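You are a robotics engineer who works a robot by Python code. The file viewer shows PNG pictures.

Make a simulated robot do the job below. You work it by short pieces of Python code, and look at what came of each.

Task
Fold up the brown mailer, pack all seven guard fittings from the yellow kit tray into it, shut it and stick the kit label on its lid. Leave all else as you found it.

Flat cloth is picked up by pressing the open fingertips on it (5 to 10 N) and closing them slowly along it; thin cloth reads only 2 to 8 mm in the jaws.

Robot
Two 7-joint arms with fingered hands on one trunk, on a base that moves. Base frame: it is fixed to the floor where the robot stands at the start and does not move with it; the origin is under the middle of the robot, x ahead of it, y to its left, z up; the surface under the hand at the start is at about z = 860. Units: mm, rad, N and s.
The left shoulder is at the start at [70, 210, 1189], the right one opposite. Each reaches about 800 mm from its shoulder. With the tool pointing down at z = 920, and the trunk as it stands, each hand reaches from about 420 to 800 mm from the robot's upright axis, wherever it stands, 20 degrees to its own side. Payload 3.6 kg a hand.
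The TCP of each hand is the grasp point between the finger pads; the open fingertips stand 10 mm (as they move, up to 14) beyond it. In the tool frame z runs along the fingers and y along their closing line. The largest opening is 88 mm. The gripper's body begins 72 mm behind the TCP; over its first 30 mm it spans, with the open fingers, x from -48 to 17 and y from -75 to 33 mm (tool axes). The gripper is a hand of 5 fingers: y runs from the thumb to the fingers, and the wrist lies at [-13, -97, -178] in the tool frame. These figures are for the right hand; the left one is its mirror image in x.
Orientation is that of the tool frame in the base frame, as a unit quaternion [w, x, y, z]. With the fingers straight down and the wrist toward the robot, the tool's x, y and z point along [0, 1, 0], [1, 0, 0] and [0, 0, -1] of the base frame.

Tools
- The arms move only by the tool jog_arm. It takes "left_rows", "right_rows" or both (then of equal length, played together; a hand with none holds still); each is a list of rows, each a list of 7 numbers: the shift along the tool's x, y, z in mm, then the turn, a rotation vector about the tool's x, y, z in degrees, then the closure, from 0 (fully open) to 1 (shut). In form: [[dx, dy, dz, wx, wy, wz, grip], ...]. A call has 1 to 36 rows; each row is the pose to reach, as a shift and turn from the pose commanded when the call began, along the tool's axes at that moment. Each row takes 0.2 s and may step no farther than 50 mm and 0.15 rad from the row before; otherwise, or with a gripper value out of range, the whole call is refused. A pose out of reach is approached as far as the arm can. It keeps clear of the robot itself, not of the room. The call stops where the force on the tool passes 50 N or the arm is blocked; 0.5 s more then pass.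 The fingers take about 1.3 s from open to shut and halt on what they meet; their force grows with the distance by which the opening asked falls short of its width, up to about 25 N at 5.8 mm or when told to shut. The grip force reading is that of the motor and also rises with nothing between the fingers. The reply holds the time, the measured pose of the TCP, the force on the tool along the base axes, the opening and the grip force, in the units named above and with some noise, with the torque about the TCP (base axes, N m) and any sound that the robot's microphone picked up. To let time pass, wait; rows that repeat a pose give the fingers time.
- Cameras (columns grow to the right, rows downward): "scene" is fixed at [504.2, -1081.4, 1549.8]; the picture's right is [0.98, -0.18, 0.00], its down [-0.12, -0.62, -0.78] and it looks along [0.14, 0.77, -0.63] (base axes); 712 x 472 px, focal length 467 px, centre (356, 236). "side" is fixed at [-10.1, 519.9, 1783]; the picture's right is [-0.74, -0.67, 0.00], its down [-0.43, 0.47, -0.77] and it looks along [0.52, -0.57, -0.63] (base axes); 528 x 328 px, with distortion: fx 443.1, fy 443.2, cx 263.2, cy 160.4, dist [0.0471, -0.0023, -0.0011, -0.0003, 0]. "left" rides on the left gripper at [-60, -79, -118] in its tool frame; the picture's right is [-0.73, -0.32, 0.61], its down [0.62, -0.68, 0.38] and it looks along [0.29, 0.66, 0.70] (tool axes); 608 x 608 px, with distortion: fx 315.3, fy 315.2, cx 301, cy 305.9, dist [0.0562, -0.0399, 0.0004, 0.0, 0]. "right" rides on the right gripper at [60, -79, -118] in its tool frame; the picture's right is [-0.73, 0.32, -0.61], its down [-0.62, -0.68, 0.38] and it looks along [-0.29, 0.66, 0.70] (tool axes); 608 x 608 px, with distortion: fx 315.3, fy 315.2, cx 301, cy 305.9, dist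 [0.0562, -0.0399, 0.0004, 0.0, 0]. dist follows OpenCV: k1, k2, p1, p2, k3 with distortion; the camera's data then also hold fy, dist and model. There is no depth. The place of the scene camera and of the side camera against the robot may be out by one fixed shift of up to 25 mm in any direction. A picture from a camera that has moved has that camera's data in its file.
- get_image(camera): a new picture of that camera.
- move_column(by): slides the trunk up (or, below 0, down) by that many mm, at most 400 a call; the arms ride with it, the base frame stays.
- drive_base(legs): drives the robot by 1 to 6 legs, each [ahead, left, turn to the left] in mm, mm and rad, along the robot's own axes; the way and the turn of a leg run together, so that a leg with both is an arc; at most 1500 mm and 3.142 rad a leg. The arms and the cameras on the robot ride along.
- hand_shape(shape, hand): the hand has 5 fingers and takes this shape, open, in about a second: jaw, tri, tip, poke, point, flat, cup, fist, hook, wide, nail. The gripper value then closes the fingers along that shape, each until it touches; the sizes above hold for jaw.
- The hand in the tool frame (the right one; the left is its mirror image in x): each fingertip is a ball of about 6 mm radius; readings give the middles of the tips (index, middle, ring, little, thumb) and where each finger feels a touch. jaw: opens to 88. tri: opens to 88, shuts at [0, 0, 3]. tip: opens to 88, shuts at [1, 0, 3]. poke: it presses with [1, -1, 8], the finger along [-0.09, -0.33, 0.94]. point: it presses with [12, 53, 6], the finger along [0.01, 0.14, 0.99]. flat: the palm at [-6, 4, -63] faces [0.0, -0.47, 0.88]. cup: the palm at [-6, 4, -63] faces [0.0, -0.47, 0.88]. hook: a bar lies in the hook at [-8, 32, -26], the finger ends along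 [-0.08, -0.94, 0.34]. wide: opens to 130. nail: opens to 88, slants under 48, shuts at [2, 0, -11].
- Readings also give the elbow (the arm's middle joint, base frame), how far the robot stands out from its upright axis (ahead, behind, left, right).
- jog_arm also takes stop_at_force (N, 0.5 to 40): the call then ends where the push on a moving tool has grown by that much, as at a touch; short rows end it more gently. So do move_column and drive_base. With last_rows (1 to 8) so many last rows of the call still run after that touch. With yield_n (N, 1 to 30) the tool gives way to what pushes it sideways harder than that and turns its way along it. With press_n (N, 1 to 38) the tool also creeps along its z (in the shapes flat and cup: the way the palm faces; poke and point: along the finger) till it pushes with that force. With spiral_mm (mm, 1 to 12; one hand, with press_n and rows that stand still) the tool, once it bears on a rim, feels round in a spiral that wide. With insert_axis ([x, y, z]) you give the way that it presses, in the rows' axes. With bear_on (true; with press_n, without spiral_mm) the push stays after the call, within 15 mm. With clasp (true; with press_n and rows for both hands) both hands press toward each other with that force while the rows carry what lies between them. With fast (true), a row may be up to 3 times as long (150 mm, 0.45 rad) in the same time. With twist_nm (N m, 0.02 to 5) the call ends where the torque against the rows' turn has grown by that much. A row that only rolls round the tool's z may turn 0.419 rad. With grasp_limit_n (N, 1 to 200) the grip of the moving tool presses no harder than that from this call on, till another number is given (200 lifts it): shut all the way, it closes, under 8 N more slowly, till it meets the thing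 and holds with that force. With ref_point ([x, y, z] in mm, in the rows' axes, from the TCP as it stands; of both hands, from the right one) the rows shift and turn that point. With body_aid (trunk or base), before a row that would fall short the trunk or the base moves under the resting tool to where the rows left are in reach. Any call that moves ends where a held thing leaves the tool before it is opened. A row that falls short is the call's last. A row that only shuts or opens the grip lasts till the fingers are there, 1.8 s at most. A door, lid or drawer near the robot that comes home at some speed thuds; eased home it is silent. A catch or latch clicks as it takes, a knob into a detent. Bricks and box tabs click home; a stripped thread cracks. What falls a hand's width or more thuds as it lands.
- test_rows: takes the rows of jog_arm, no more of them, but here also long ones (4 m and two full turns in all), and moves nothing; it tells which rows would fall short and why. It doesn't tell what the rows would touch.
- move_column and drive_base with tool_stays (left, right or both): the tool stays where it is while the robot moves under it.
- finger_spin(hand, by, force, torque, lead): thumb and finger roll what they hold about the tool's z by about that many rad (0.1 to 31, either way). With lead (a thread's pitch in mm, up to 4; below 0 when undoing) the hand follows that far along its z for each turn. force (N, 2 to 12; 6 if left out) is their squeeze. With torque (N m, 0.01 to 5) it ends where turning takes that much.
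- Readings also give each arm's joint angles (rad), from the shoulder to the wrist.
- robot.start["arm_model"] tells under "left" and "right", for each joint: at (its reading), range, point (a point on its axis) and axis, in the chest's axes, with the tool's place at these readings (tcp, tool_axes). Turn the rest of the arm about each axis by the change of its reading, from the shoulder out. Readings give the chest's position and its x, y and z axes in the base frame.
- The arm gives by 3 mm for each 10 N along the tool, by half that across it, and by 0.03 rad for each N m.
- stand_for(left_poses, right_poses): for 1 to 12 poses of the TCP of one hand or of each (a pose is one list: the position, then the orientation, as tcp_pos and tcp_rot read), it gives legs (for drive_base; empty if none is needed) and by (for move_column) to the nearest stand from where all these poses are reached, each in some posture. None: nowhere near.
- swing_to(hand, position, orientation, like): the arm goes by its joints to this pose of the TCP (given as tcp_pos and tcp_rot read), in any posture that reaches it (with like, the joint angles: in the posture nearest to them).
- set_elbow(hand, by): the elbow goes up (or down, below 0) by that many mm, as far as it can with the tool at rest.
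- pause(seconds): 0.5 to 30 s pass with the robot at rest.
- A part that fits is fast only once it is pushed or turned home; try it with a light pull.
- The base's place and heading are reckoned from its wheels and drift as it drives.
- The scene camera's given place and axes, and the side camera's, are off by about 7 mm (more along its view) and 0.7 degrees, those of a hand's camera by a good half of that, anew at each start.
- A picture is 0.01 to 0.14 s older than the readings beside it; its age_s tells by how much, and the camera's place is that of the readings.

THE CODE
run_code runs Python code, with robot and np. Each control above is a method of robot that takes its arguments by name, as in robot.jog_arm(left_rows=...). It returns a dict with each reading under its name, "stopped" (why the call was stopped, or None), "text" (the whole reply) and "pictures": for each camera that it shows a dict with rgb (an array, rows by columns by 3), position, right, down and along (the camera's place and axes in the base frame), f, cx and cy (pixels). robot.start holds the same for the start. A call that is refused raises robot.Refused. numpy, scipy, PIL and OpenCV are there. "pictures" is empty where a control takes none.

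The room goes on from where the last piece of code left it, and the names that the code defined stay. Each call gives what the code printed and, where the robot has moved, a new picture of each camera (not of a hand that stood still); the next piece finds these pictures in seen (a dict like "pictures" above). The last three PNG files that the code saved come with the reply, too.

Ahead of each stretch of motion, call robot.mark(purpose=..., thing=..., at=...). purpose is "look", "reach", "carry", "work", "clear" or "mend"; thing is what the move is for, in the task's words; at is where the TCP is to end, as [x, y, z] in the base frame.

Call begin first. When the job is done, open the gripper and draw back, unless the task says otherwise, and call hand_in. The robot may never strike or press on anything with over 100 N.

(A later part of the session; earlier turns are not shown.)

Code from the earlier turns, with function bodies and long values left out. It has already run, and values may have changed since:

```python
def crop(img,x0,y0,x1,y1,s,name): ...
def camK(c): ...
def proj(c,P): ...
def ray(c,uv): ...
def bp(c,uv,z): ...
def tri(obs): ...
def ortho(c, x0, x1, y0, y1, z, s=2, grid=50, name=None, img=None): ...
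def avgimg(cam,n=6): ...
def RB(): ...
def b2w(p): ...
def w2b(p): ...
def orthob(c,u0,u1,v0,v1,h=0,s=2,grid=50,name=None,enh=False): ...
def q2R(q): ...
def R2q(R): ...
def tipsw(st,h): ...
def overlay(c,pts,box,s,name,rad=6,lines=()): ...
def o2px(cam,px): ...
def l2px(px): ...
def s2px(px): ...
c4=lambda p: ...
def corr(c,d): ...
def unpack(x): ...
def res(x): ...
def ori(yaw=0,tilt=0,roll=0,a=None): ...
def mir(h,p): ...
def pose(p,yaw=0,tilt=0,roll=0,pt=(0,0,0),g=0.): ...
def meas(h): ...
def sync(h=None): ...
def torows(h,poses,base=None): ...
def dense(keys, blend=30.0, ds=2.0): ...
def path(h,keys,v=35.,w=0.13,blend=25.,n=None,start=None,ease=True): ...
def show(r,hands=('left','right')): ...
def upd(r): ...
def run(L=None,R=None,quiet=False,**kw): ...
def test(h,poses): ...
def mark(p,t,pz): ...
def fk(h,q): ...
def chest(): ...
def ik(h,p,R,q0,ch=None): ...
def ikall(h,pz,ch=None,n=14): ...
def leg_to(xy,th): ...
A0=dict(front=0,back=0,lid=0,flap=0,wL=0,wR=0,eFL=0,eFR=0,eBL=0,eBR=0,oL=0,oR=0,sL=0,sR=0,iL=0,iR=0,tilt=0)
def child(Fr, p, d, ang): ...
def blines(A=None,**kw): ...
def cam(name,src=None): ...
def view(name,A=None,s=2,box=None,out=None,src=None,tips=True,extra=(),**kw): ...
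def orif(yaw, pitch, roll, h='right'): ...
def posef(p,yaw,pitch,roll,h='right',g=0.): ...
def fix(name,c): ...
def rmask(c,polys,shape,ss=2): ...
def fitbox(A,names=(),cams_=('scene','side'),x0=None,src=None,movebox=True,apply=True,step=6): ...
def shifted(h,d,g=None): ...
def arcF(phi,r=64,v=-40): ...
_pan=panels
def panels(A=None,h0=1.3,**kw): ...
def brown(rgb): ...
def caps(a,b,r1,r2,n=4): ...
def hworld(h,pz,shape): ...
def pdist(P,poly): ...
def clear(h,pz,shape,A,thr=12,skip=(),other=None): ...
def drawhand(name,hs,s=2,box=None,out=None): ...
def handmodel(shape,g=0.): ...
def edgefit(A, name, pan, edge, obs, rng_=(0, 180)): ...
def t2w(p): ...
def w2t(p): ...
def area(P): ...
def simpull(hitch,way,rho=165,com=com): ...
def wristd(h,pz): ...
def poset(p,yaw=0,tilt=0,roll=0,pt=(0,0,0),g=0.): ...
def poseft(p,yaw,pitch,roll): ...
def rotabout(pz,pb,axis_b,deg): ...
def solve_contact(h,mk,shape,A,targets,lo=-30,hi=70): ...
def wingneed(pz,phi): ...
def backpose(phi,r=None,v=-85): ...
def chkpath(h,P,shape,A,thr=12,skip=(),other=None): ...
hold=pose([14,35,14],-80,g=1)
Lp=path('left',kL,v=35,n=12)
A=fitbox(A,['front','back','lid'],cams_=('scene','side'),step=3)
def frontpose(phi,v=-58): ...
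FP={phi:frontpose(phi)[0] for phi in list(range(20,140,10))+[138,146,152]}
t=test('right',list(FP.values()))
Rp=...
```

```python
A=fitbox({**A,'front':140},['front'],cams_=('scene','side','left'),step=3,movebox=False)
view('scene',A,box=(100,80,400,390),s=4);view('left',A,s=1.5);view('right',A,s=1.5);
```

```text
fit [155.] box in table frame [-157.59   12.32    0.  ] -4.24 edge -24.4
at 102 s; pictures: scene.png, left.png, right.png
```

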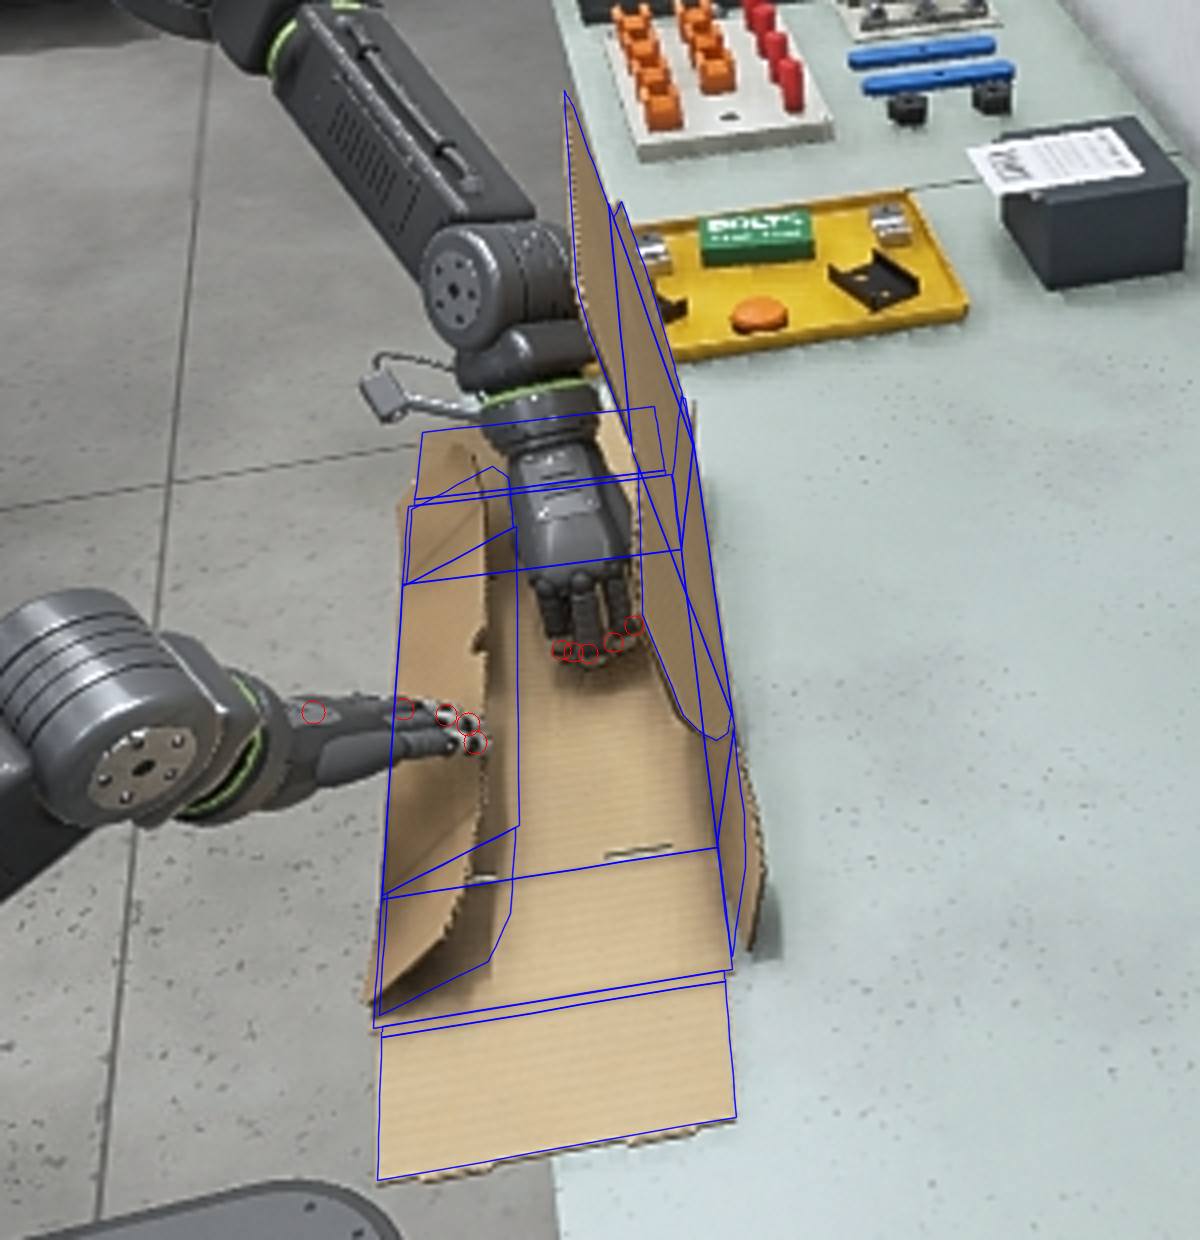

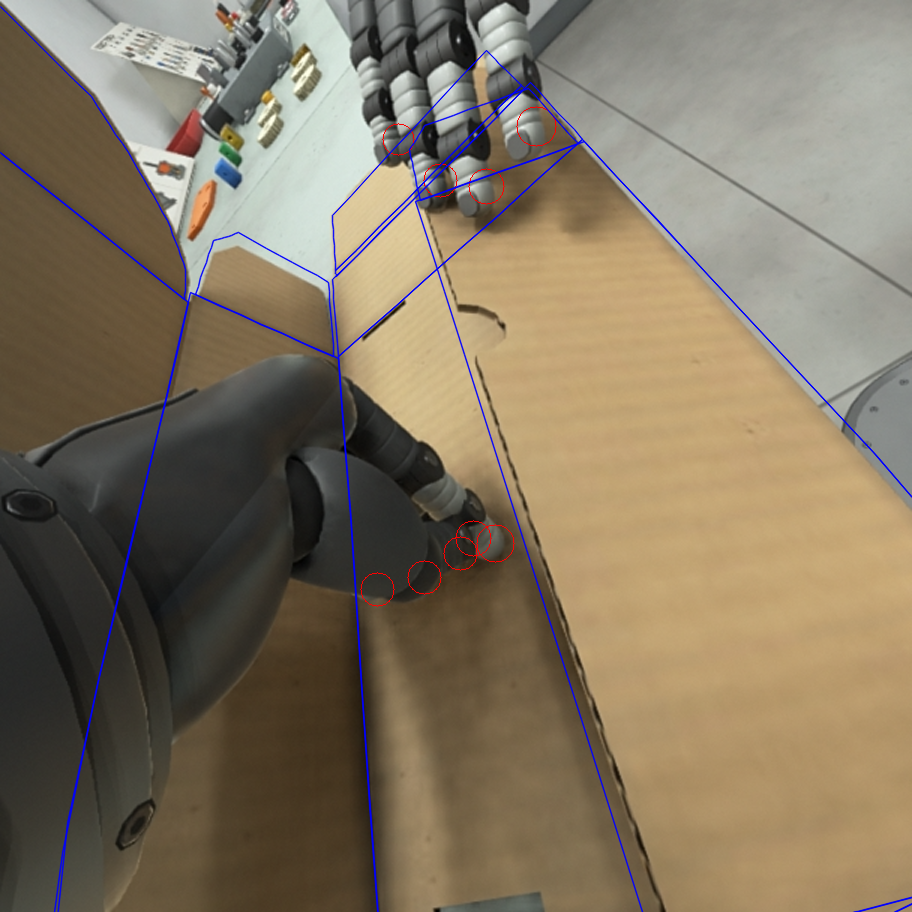

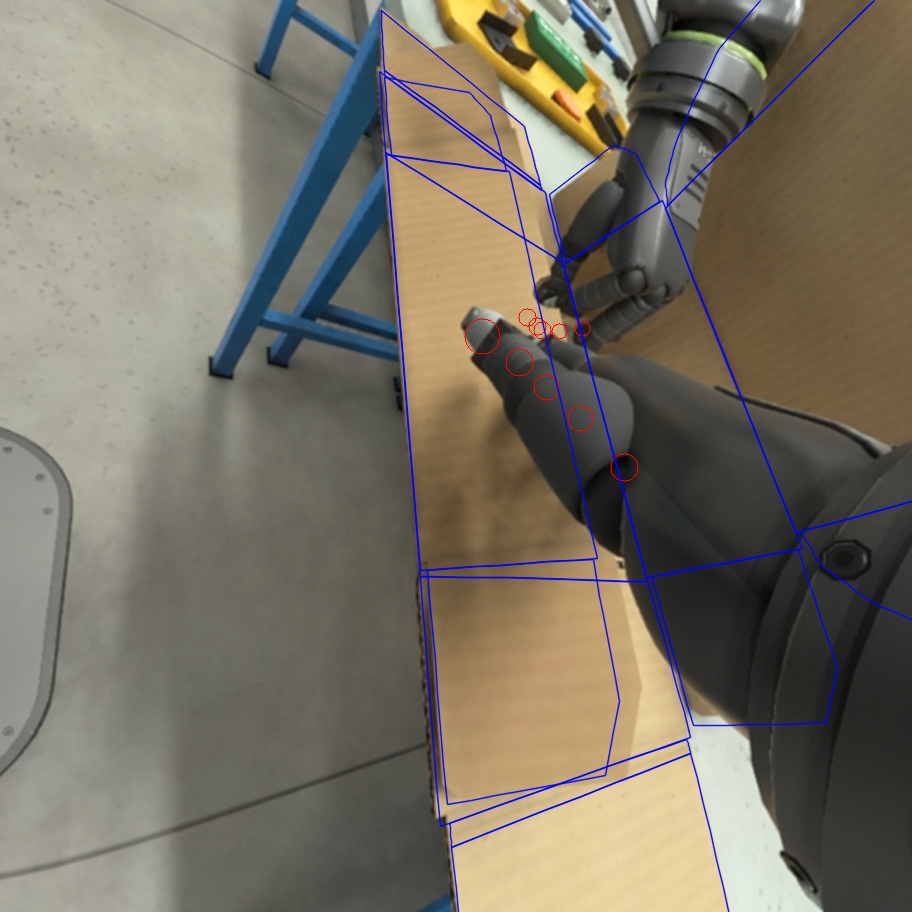

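```python
A.update(front=76,back=79,lid=21,wR=8,eBR=-8)
def panframe(A,name):
    _pan({**A0,**A}); return panels.FR[name] if hasattr(panels,'FR') else None
def earpose(h,ear,E,yaw,pit,roll,r=60,hg=22,A_=None,shape='flat'):
    AA={**(A_ or A),ear:E}; P=panels(AA)[ear]
    e=(P[1]-P[0])/np.linalg.norm(P[1]-P[0]); t=(P[4]-P[0])/np.linalg.norm(P[4]-P[0]); n=np.cross(e,t)
    P2=panels({**AA,ear:E+2})[ear]
    if n@(P2[1]-P[1])>0: n=-n
    p=P[0]+r*e+hg*t; n2=np.r_[n[:2],0]/np.linalg.norm(n[:2]); p[2]=hg+3
    pz,s,d=solve_contact(h,lambda s:posef(p+s*n2,yaw,pit,roll,h),shape,AA,[ear],hi=70)
    W=hworld(h,pz,shape); Pp,rr=W[d[1]]; i=np.argmin(pdist(Pp,P)-rr); c=Pp[i]-P[0]
    return pz,s,(d[1],round(c@e),round(c@t)),AA
HL=hworld('left',(*meas('left'),1.),'jaw')
EF={}
for E in (0,20,45,70,90,110,125,138):
    pz,s,d,AA=earpose('right','eFR',E,np.interp(E,[0,70,138],[56,75,100]),28,0,r=np.interp(E,[0,45,90,138],[52,58,68,76]),hg=22,A_={**A,'front':np.interp(E,[0,20,70,110],[76,88,84,76])})
    EF[E]=pz; print(E,round(s),d,round(wristd('right',pz)),clear('right',pz,'flat',AA,skip=('eFR',),other=HL))
EB={}
for E in (-5,20,45,70,90,110,125,138):
    pz,s,d,AA=earpose('right','eBR',E,np.interp(E,[0,70,138],[92,90,62]),28,np.interp(E,[0,70,138],[20,20,20]),r=np.interp(E,[0,45,90,138],[55,62,66,70]),hg=24,A_={**A,'eFR':75,'back':np.interp(E,[0,20,70,110],[79,88,84,79])})
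    EB[E]=pz; print(E,round(s),d,round(wristd('right',pz)),clear('right',pz,'flat',AA,skip=('eBR',),other=HL))
```

```text
0 20 ('ring', 68, 28) 233 []
20 15 ('ring', 73, 25) 264 []
45 9 ('ring', 77, 22) 297 []
70 8 ('middle', 63, 16) 326 []
90 8 ('middle', 66, 10) 348 []
110 10 ('index', 49, 14) 364 []
125 13 ('index', 53, 15) 376 []
138 16 ('index', 56, 16) 384 []
-5 28 ('index', 73, 31) 490 []
20 22 ('index', 73, 21) 458 []
45 13 ('index', 81, 18) 424 []
70 8 ('middle', 64, 18) 397 []
90 8 ('middle', 65, 14) 363 [(5, 'index', 'eFR')]
110 9 ('middle', 66, 12) 338 [(-4, 'thumb', 'eFR'), (0, 'index', 'eFR')]
125 9 ('middle', 67, 13) 325 [(-6, 'palm', 'eFR'), (-5, 'thumb', 'eFR'), (-4, 'index', 'eFR'), (12, 'middle', 'eFR')]
138 10 ('ring', 53, 26) 318 [(-10, 'palm', 'eFR'), (-10, 'thumb', 'eFR'), (1, 'index', 'eFR')]
at 102 s; pictures: none, as the robot has not moved
```

```python
EF={}
for E in (-8,20,45,70,90,110,125,138):
    pz,s,d,AA=earpose('right','eFR',E,np.interp(E,[0,70,138],[74,82,88]),30,62,r=np.interp(E,[0,45,90,138],[58,58,60,66]),hg=33,A_={**A,'front':np.interp(E,[0,20,70,110],[76,88,84,76])})
    EF[E]=pz; print(E,round(s),d,round(wristd('right',pz)),clear('right',pz,'flat',AA,skip=('eFR',),other=HL))
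EB={}
for E in (-8,20,45,70,90,110,125,138):
    pz,s,d,AA=earpose('right','eBR',E,np.interp(E,[0,70,138],[88,90,82]),30,66,r=np.interp(E,[0,45,90,138],[50,52,54,58]),hg=33,A_={**A,'eFR':75,'back':np.interp(E,[0,20,70,110],[79,88,84,79])})
    EB[E]=pz; print(E,round(s),d,round(wristd('right',pz)),clear('right',pz,'flat',AA,skip=('eBR',),other=HL))
def off(pz,d,g=None): return (pz[0]+RB()@np.array(d,float),pz[1],pz[2] if g is None else g)
sync('right')
k0=[FP[120],FP[100],FP[80],posef([-135,-85,62],58,22,12),posef([-140,-160,48],70,28,48),off(EF[-8],[-14,0,0])]
R0p=path('right',k0,v=32,blend=14); chkpath('right',R0p[5:],'flat',A)
test('right',R0p+list(EF.values())+[off(EF[70],[0,-70,5]),off(EB[-8],[22,-55,5]),off(EB[-8],[18,0,0])]+list(EB.values()))
```

```text
-8 21 ('ring', 67, 62) 240 []
20 15 ('ring', 61, 50) 270 []
45 14 ('ring', 64, 48) 289 []
70 11 ('ring', 67, 44) 303 []
90 8 ('ring', 69, 39) 306 []
110 9 ('middle', 59, 19) 305 []
125 10 ('middle', 61, 20) 304 []
138 11 ('middle', 64, 21) 300 []
-8 23 ('index', 83, 38) 450 []
20 12 ('index', 67, 21) 417 []
45 8 ('middle', 52, 30) 398 []
70 8 ('middle', 53, 27) 383 []
90 9 ('ring', 49, 44) 368 []
110 10 ('ring', 52, 42) 357 []
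125 11 ('ring', 54, 42) 353 []
138 11 ('ring', 56, 43) 352 []
right 0 [(8, 'little', 'front'), (9, 'little', 'eFR')]
right 1 [(11, 'little', 'eFR')]
every row is in reach
right fingertips at the last pose, as now bent (base frame): [[424.0, -408.0, 882.0], [434.0, -392.0, 892.0], [440.0, -390.0, 910.0], [447.0, -400.0, 936.0], [410.0, -450.0, 883.0]]
at 102 s; pictures: scene, side
```

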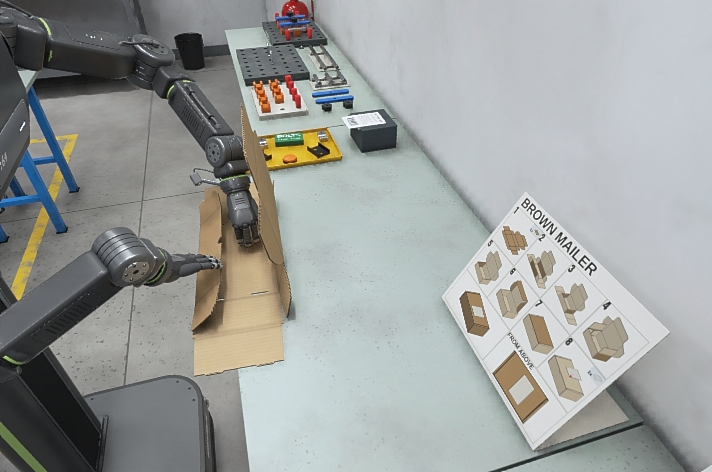

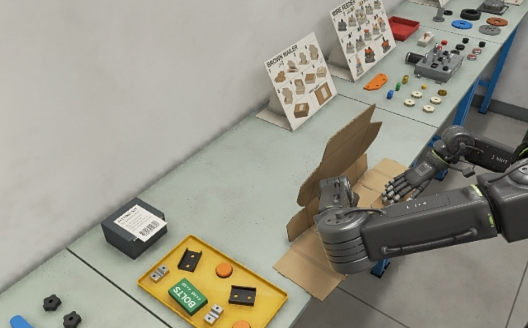

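```python
mark('reach','brown mailer front ear',R0p[-1])
r=run(R=R0p)
```

```text
t 105.7 stopped: None
right tcp [-108.08 -268.94   42.1 ] err [ 3.06 -1.5   0.11] 1.2 F [ 0.02  0.5  -0.4 ] w 0.0 gf 0.1 elb [-425. -520.  321.] q [-0.95  1.02 -0.01  2.31 -2.47  0.29  1.64]
  > left_still pressing with: 26
  > right joints allow a turn about the tool's z of: [3.665, -1.222]
at 106 s; pictures: scene, right, side
```

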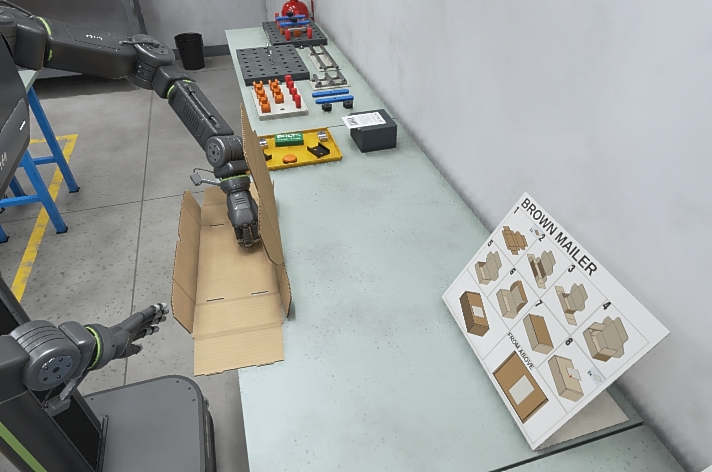

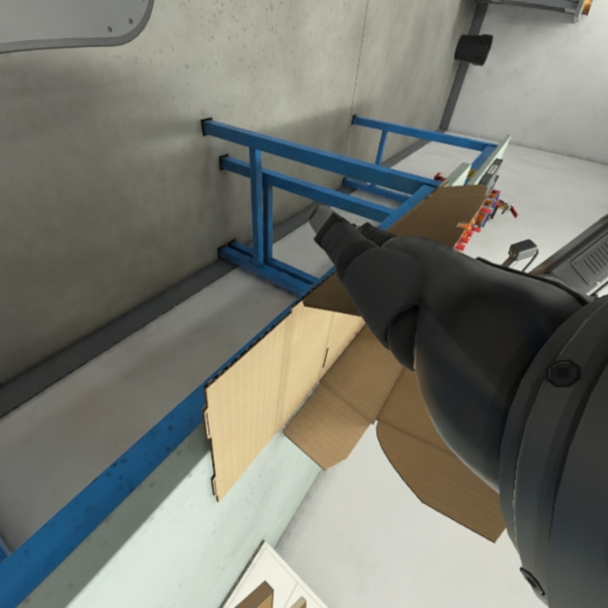

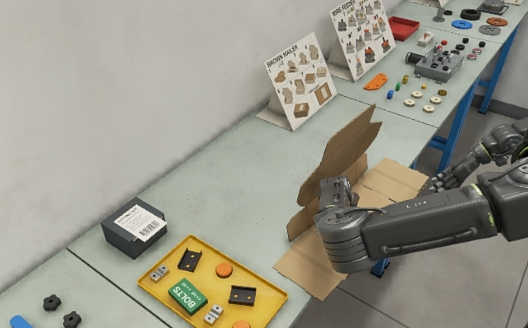

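```python
A=fitbox({**A,'front':75},['front'],cams_=('scene','left'),step=3,movebox=False)
view('scene',A,box=(100,80,400,390),s=4);view('left',A,s=1.5);view('right',A,s=1.5);
```

```text
fit [75.38] box in table frame [-157.59   12.32    0.  ] -4.24 edge -24.4
at 106 s; pictures: scene.png, left.png, right.png
```

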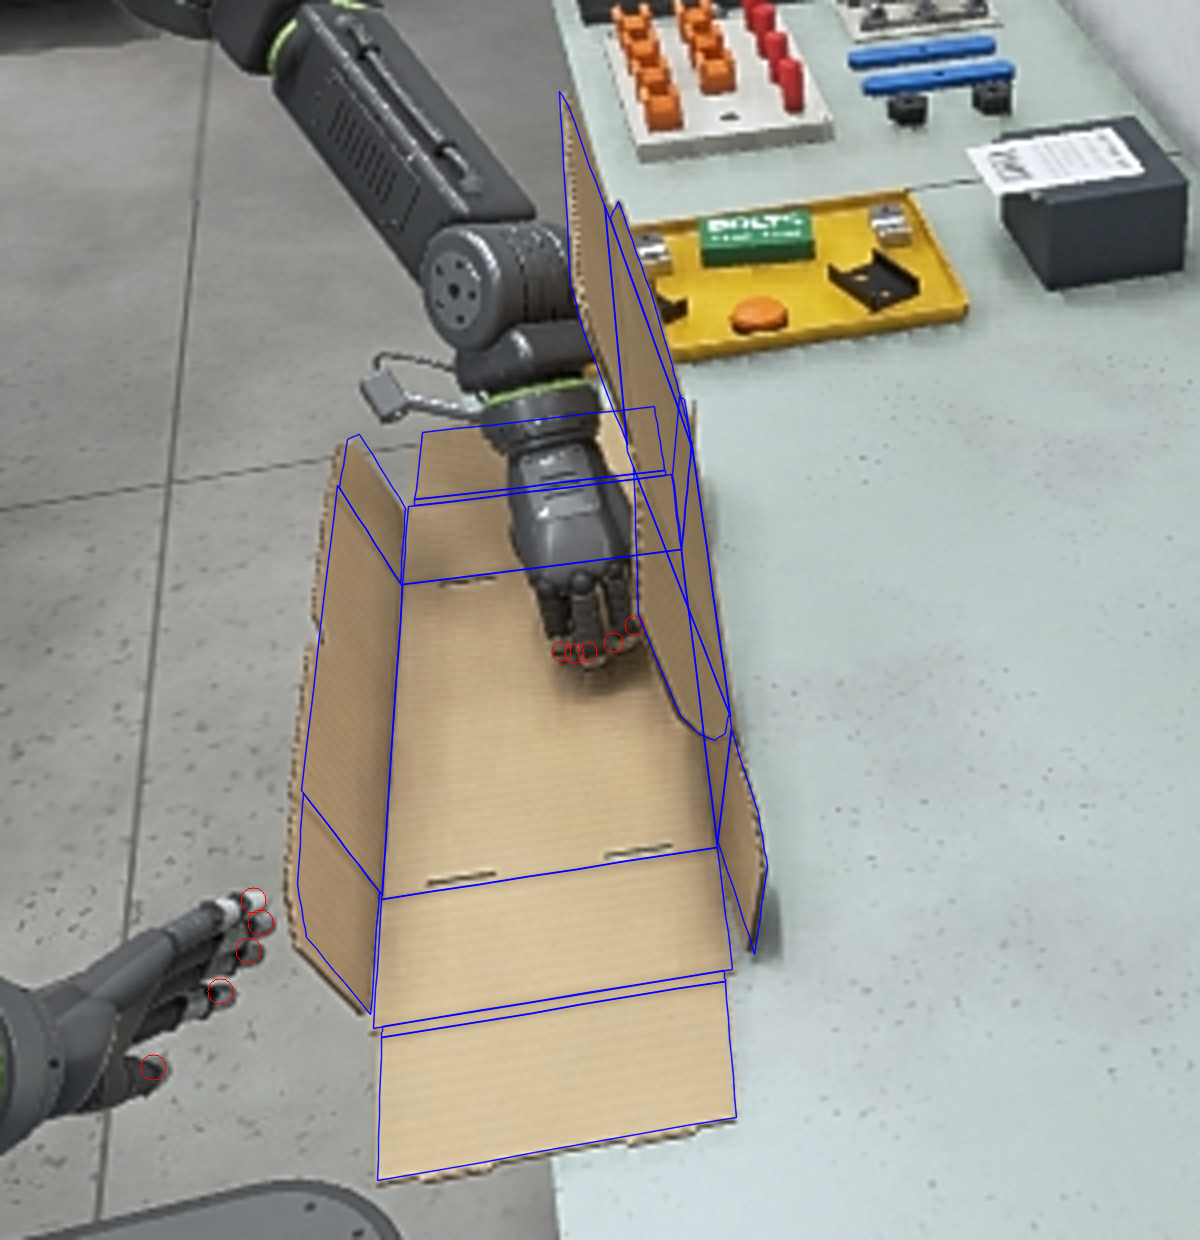

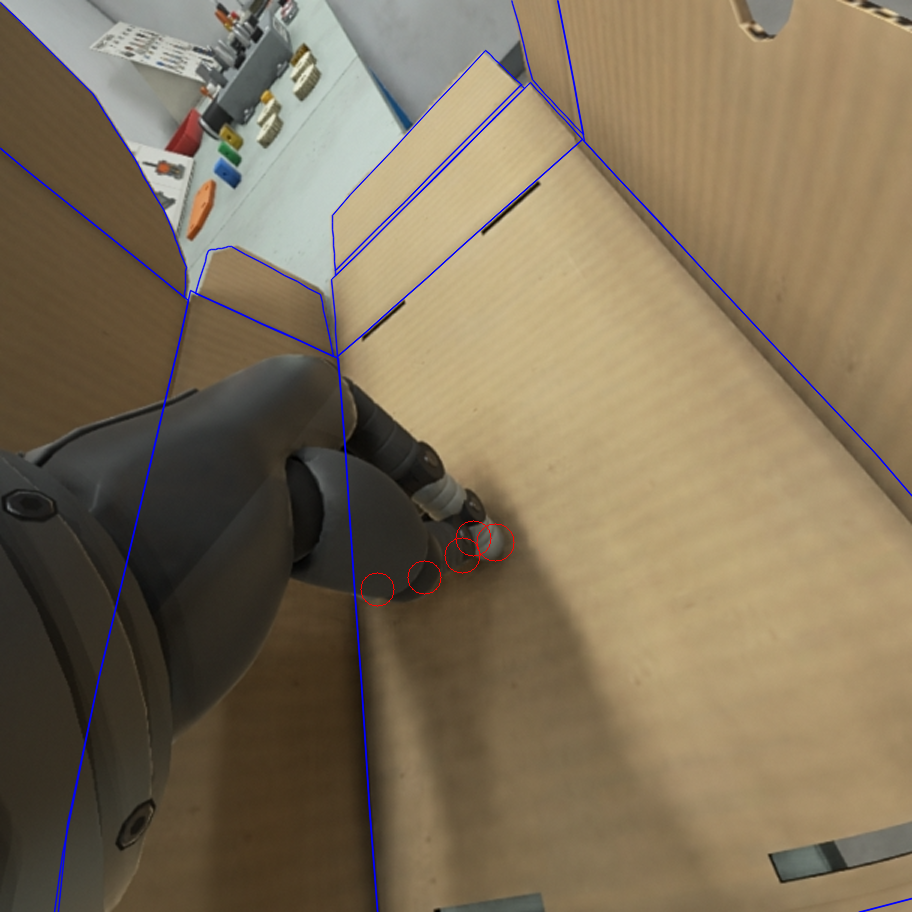

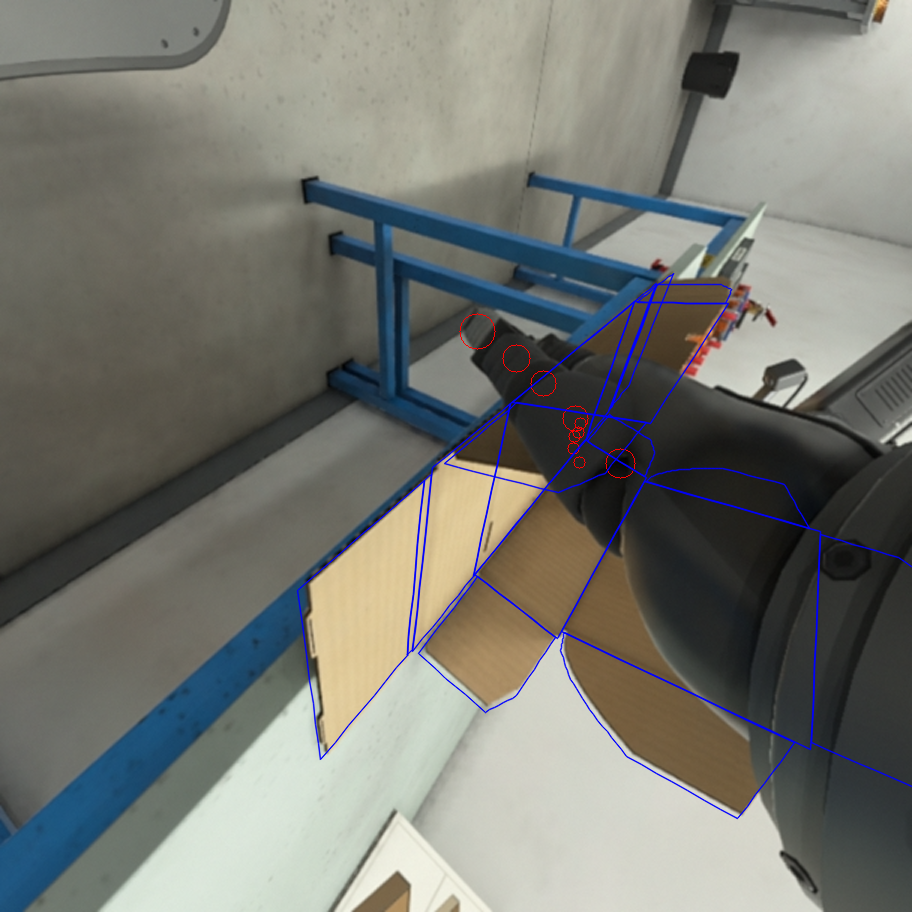

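```python
sync('right'); A['front']=73
Rp=path('right',[off(p,[0,0,-2]) for p in EF.values()],v=14,blend=6)
mark('work','brown mailer front ear',Rp[-1])
r=run(R=Rp)
```

```text
t 109.2 stopped: None
right tcp [   2.39 -162.91   39.6 ] err [ 0.15  0.27 -0.39] 0.4 F [ 0.08 -0.6  -0.7 ] w 0.0 gf 0.1 elb [-293. -479.  240.] q [-0.03  0.92 -0.63  2.09 -2.21  0.57  1.45]
  > left_still pressing with: 26
  > right_touch: [-, [-5.8, 96.8, -15.2], -, -, -]
  > right joints allow a turn about the tool's z of: [4.014, -1.222]
at 109 s; pictures: scene, right, side
```

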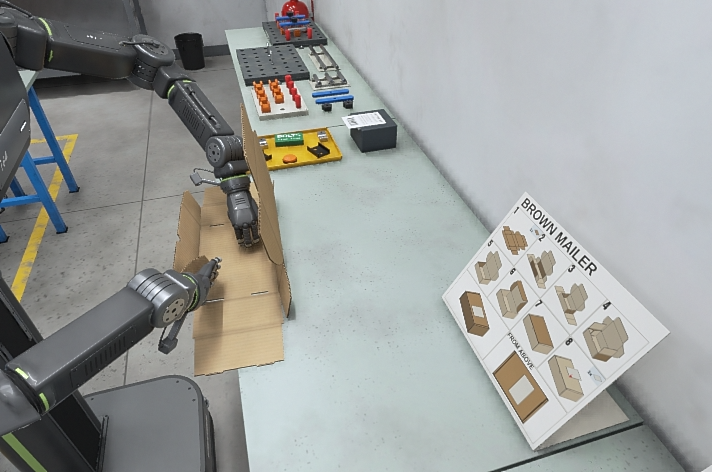

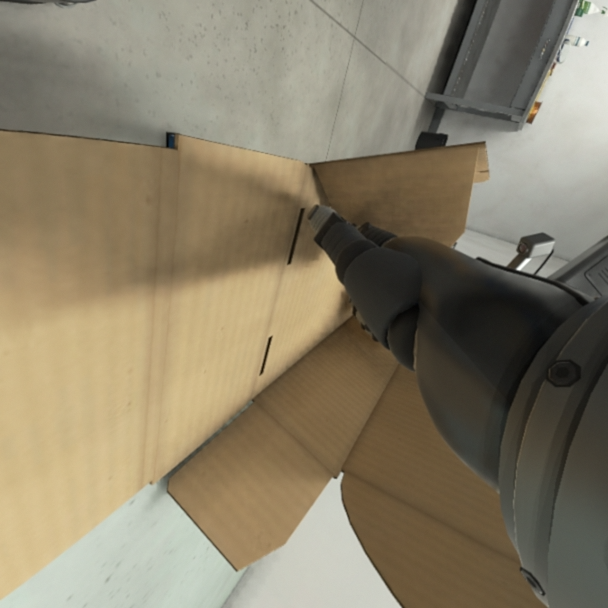

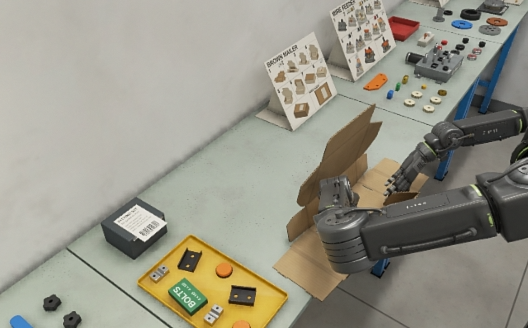

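```python
AA={**A,'eFR':135,'front':72}
view('scene',AA,box=(140,200,340,390),s=5);view('left',AA,s=1.5);
```

```text
at 109 s; pictures: scene.png, left.png
```

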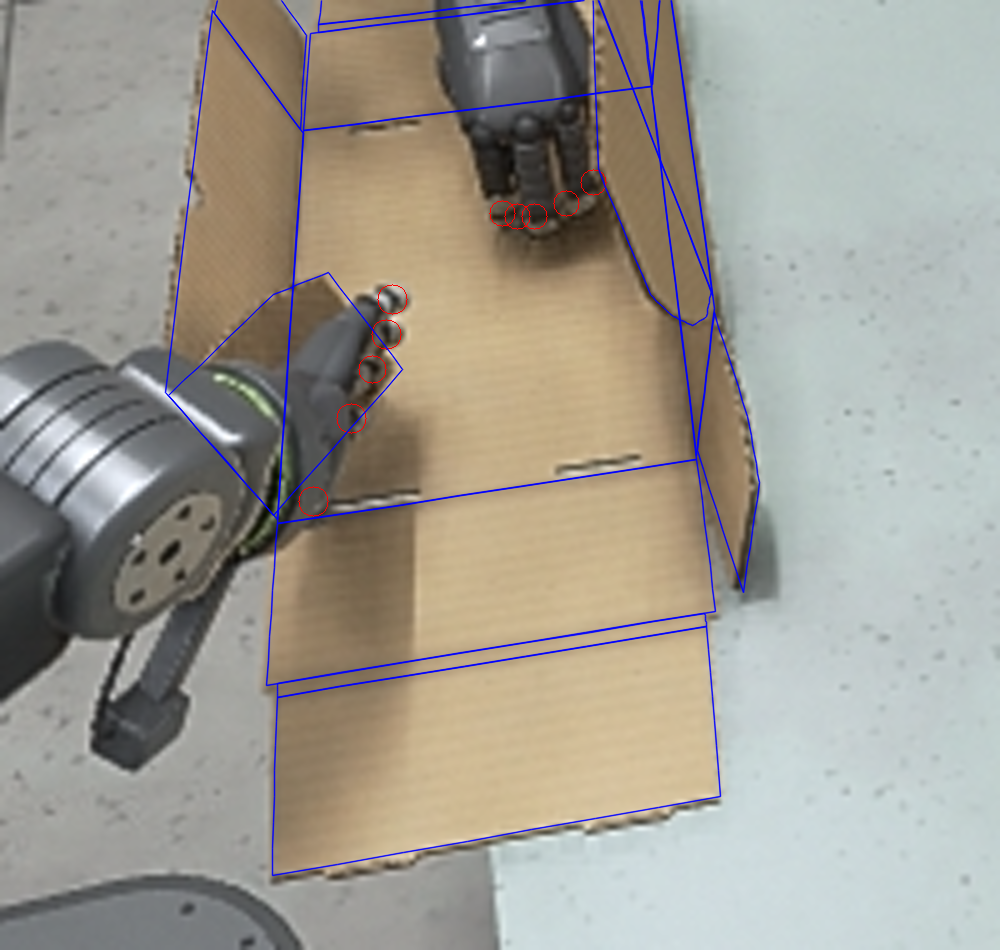

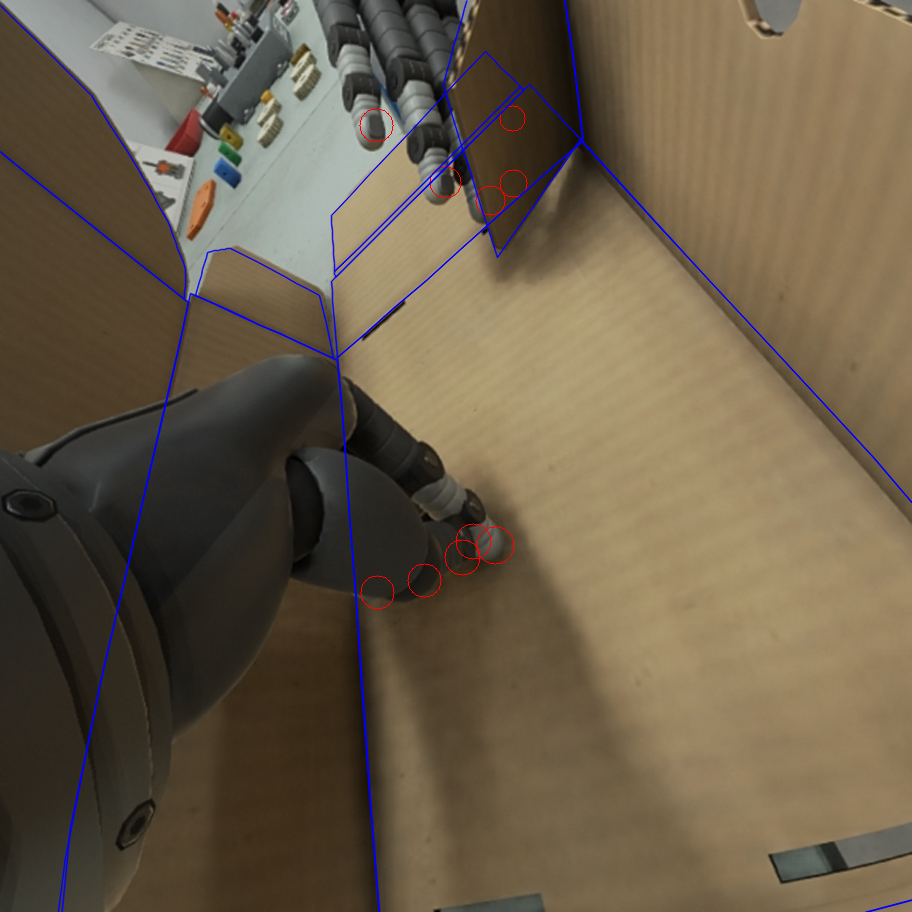

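```python
k=[EF[110],EF[90],off(EF[70],[0,-12,0]),off(EF[70],[20,-55,4]),off(EB[-8],[0,-62,4]),off(EB[-8],[26,-50,0]),off(EB[-8],[18,0,-2])]
Rp=path('right',k,v=32,blend=10); chkpath('right',Rp[3:],'flat',{**A,'eFR':70},thr=8)
mark('reach','brown mailer back ear',Rp[-1])
r=run(R=Rp)
```

```text
t 113.2 stopped: None
right tcp [ 180.01 -246.88   40.8 ] err [-0.96  2.94 -1.99] 0.3 F [ 0.16 -1.01 -0.2 ] w 0.0 gf 0.1 elb [-192. -446.  248.] q [ 0.47  0.8  -0.69  1.36 -1.42  0.75  0.62]
  > left_still pressing with: 26
  > right joints allow a turn about the tool's z of: [2.618, -2.793]
at 113 s; pictures: scene, right, side
```

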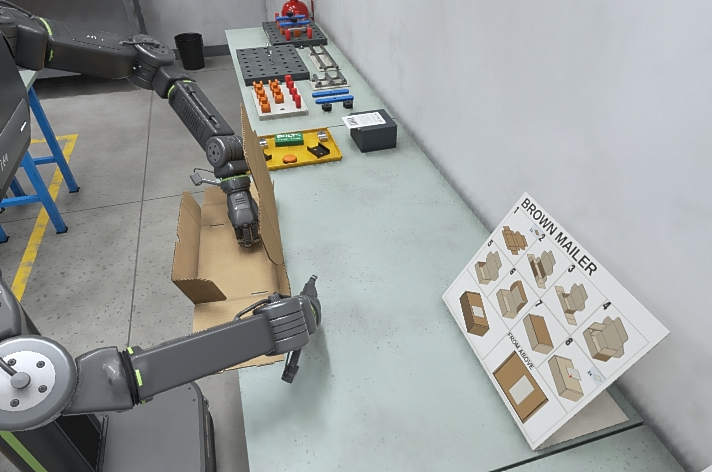

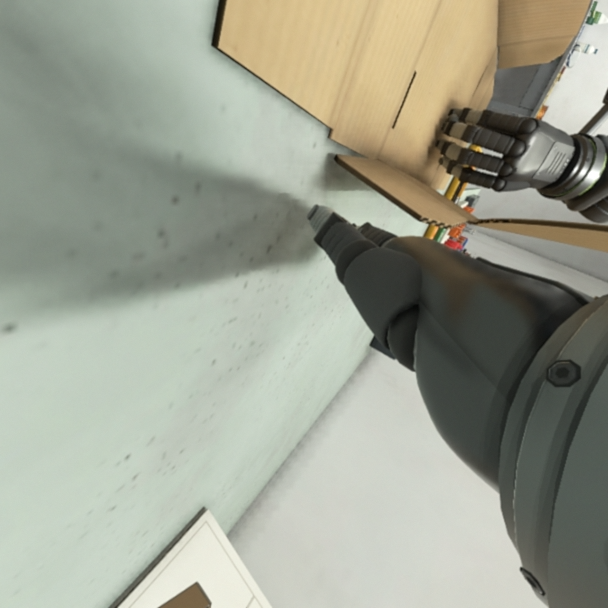

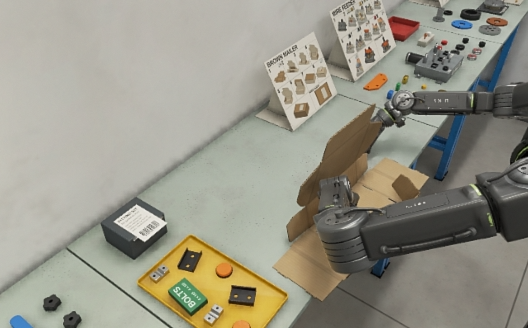

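```python
AA={**A,'eFR':72}
view('scene',AA,box=(140,200,340,390),s=5);view('left',AA,s=1.5);
```

```text
at 113 s; pictures: scene.png, left.png
```

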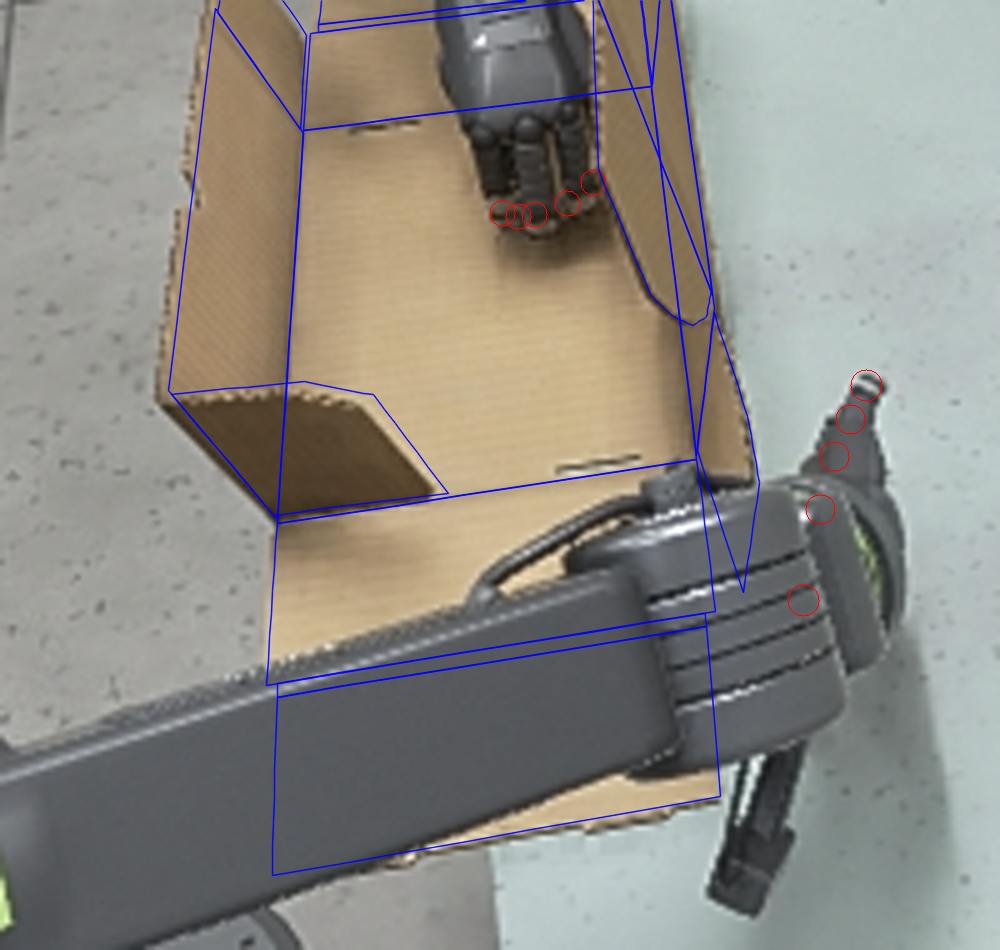

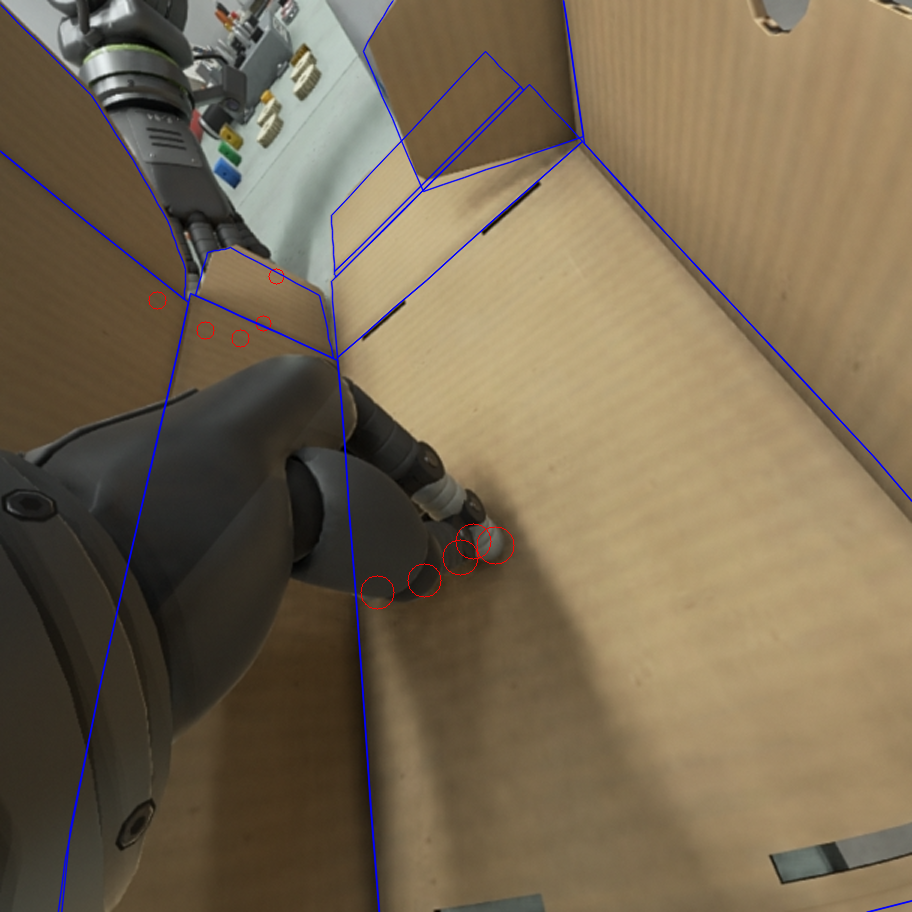

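```python
sync('right'); A.update(front=71,eFR=72)
e146=earpose('right','eBR',146,80,30,66,r=60,hg=31,A_={**A,'back':78})
print(e146[2],clear('right',e146[0],'flat',e146[3],skip=('eBR',)))
Rp=path('right',[off(p,[0,0,-2]) for p in EB.values()]+[e146[0]],v=15,blend=6)
mark('work','brown mailer back ear',Rp[-1])
r=run(R=Rp)
k=[EB[125],EB[110],EB[90],off(EB[70],[0,-14,0]),posef([10,-260,55],80,22,35),posef([-45,-325,25],68,14,0),posef([-62,-322,-22],62,10,0)]
Rp=path('right',k,v=34,blend=12); chkpath('right',Rp[3:],'flat',{**A,'eBR':78},thr=8)
test('right',Rp+[posef([-42,-272,-22],62,10,0)])
```

```text
('ring', 58, 42) [(12, 'thumb', 'oR')]
t 116.3 stopped: None
right tcp [  78.94 -168.14   43.8 ] err [-1.44 -2.48  1.01] 0.4 F [ 0.06 -1.   -0.3 ] w 0.0 gf 0.1 elb [-251. -457.  230.] q [ 0.18  0.84 -0.7   1.91 -2.24  0.57  1.51]
  > left_still pressing with: 26
  > right_touch: [-, -, [-30.5, 87.8, -19.9], -, -]
  > right joints allow a turn about the tool's z of: [3.142, -2.269]
every row is in reach
right fingertips at the last pose, as now bent (base frame): [[335.0, -579.0, 843.0], [356.0, -579.0, 841.0], [370.0, -594.0, 844.0], [377.0, -621.0, 848.0], [297.0, -602.0, 851.0]]
at 116 s; pictures: scene, right, side
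```

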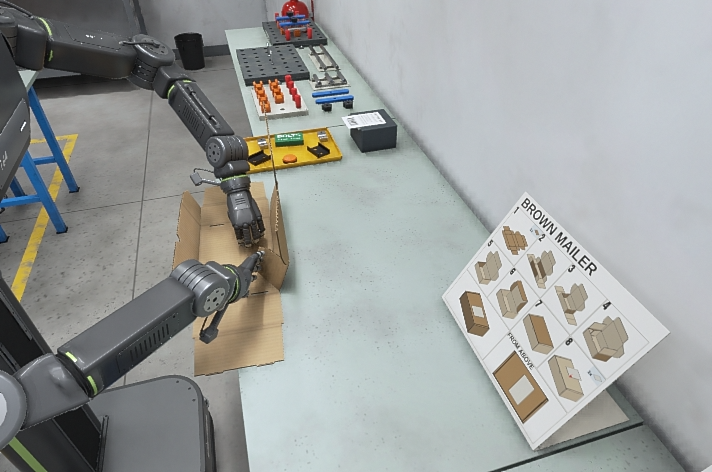

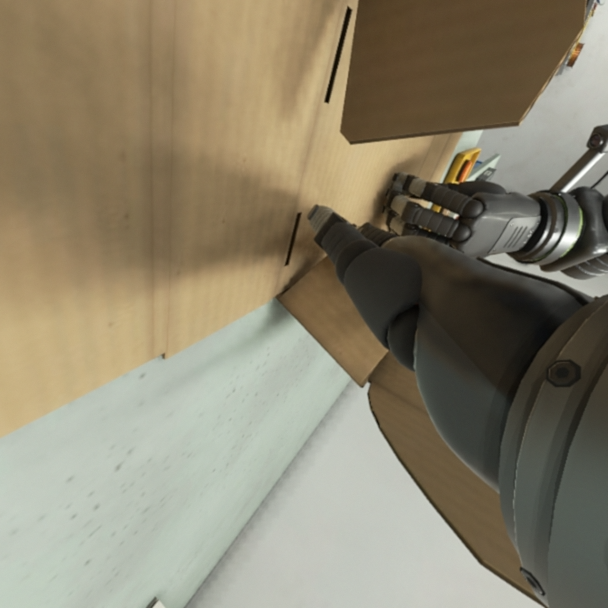

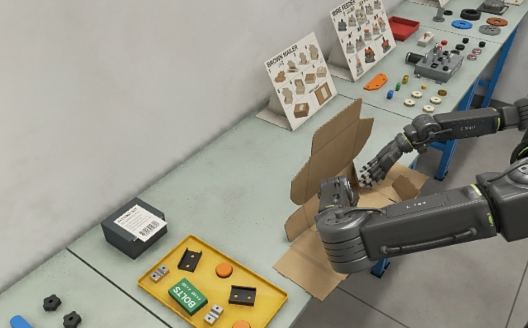

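```python
mark('reach','brown mailer right side wall',Rp[-1])
r=run(R=Rp)
```

```text
t 120.8 stopped: None
right tcp [-106.89 -390.88  -61.6 ] err [ 0.07 -3.06  2.96] 0.4 F [ 0.92  0.46 -0.3 ] w 0.0 gf 0.1 elb [-331. -532.  316.] q [-0.39  1.22 -0.53  1.46 -0.3   0.69  0.82]
  > left_still pressing with: 26
  > right joints allow a turn about the tool's z of: [2.618, -3.665]
at 121 s; pictures: scene, right, side
```

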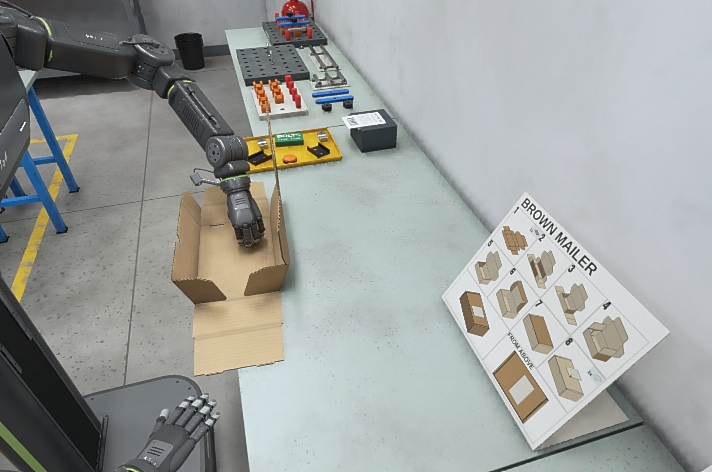

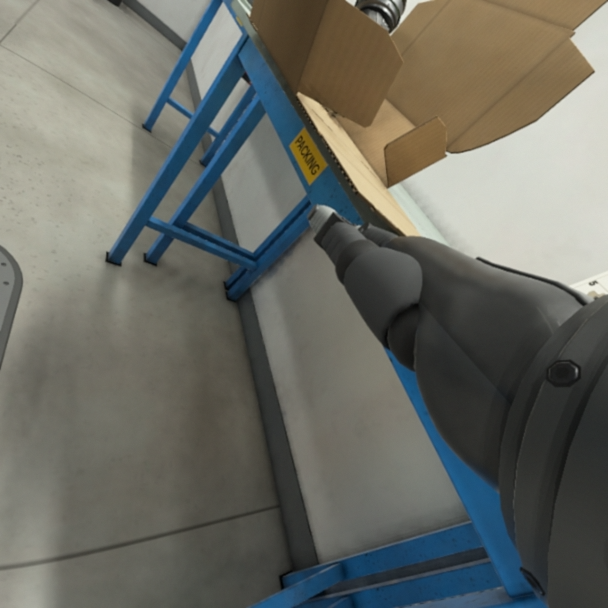

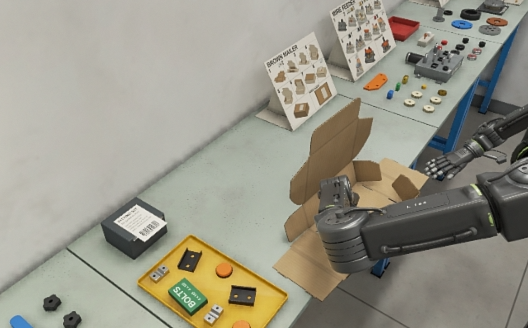

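```python
A.update(eBR=80,back=75)
A=fitbox(A,['back','lid','front'],cams_=('scene','side','left'),step=3)
view('scene',A,box=(140,80,340,390),s=4);view('left',A,s=1.5);view('right',A,s=1.5);
for yaw,u,v in ((-85,14,-138),(-75,16,-138),(-85,6,-138)):
    print(clear('left',pose([u,v,12],yaw,1,g=0),'jaw',A,skip=('table',)))
```

```text
fit [-0.4  -0.31 -0.79 71.33 18.46 71.84] box in table frame [-158.01   12.05    0.  ] -4.44 edge -24.0
[(-13, 'palm', 'eBR'), (1, 'index', 'oR'), (1, 'middle', 'oR'), (1, 'thumb', 'base'), (3, 'little', 'eBR'), (4, 'ring', 'oR'), (8, 'ring', 'eBR'), (10, 'middle', 'eBR')]
[(-14, 'palm', 'eBR'), (-4, 'little', 'eBR'), (1, 'index', 'oR'), (1, 'middle', 'oR'), (1, 'thumb', 'base'), (4, 'ring', 'eBR'), (4, 'ring', 'oR'), (8, 'middle', 'eBR'), (11, 'index', 'eBR')]
[(-14, 'palm', 'eBR'), (1, 'index', 'oR'), (1, 'little', 'eBR'), (1, 'middle', 'oR'), (1, 'thumb', 'base'), (4, 'ring', 'oR'), (7, 'ring', 'eBR'), (10, 'middle', 'eBR')]
at 121 s; pictures: scene.png, left.png, right.png
```

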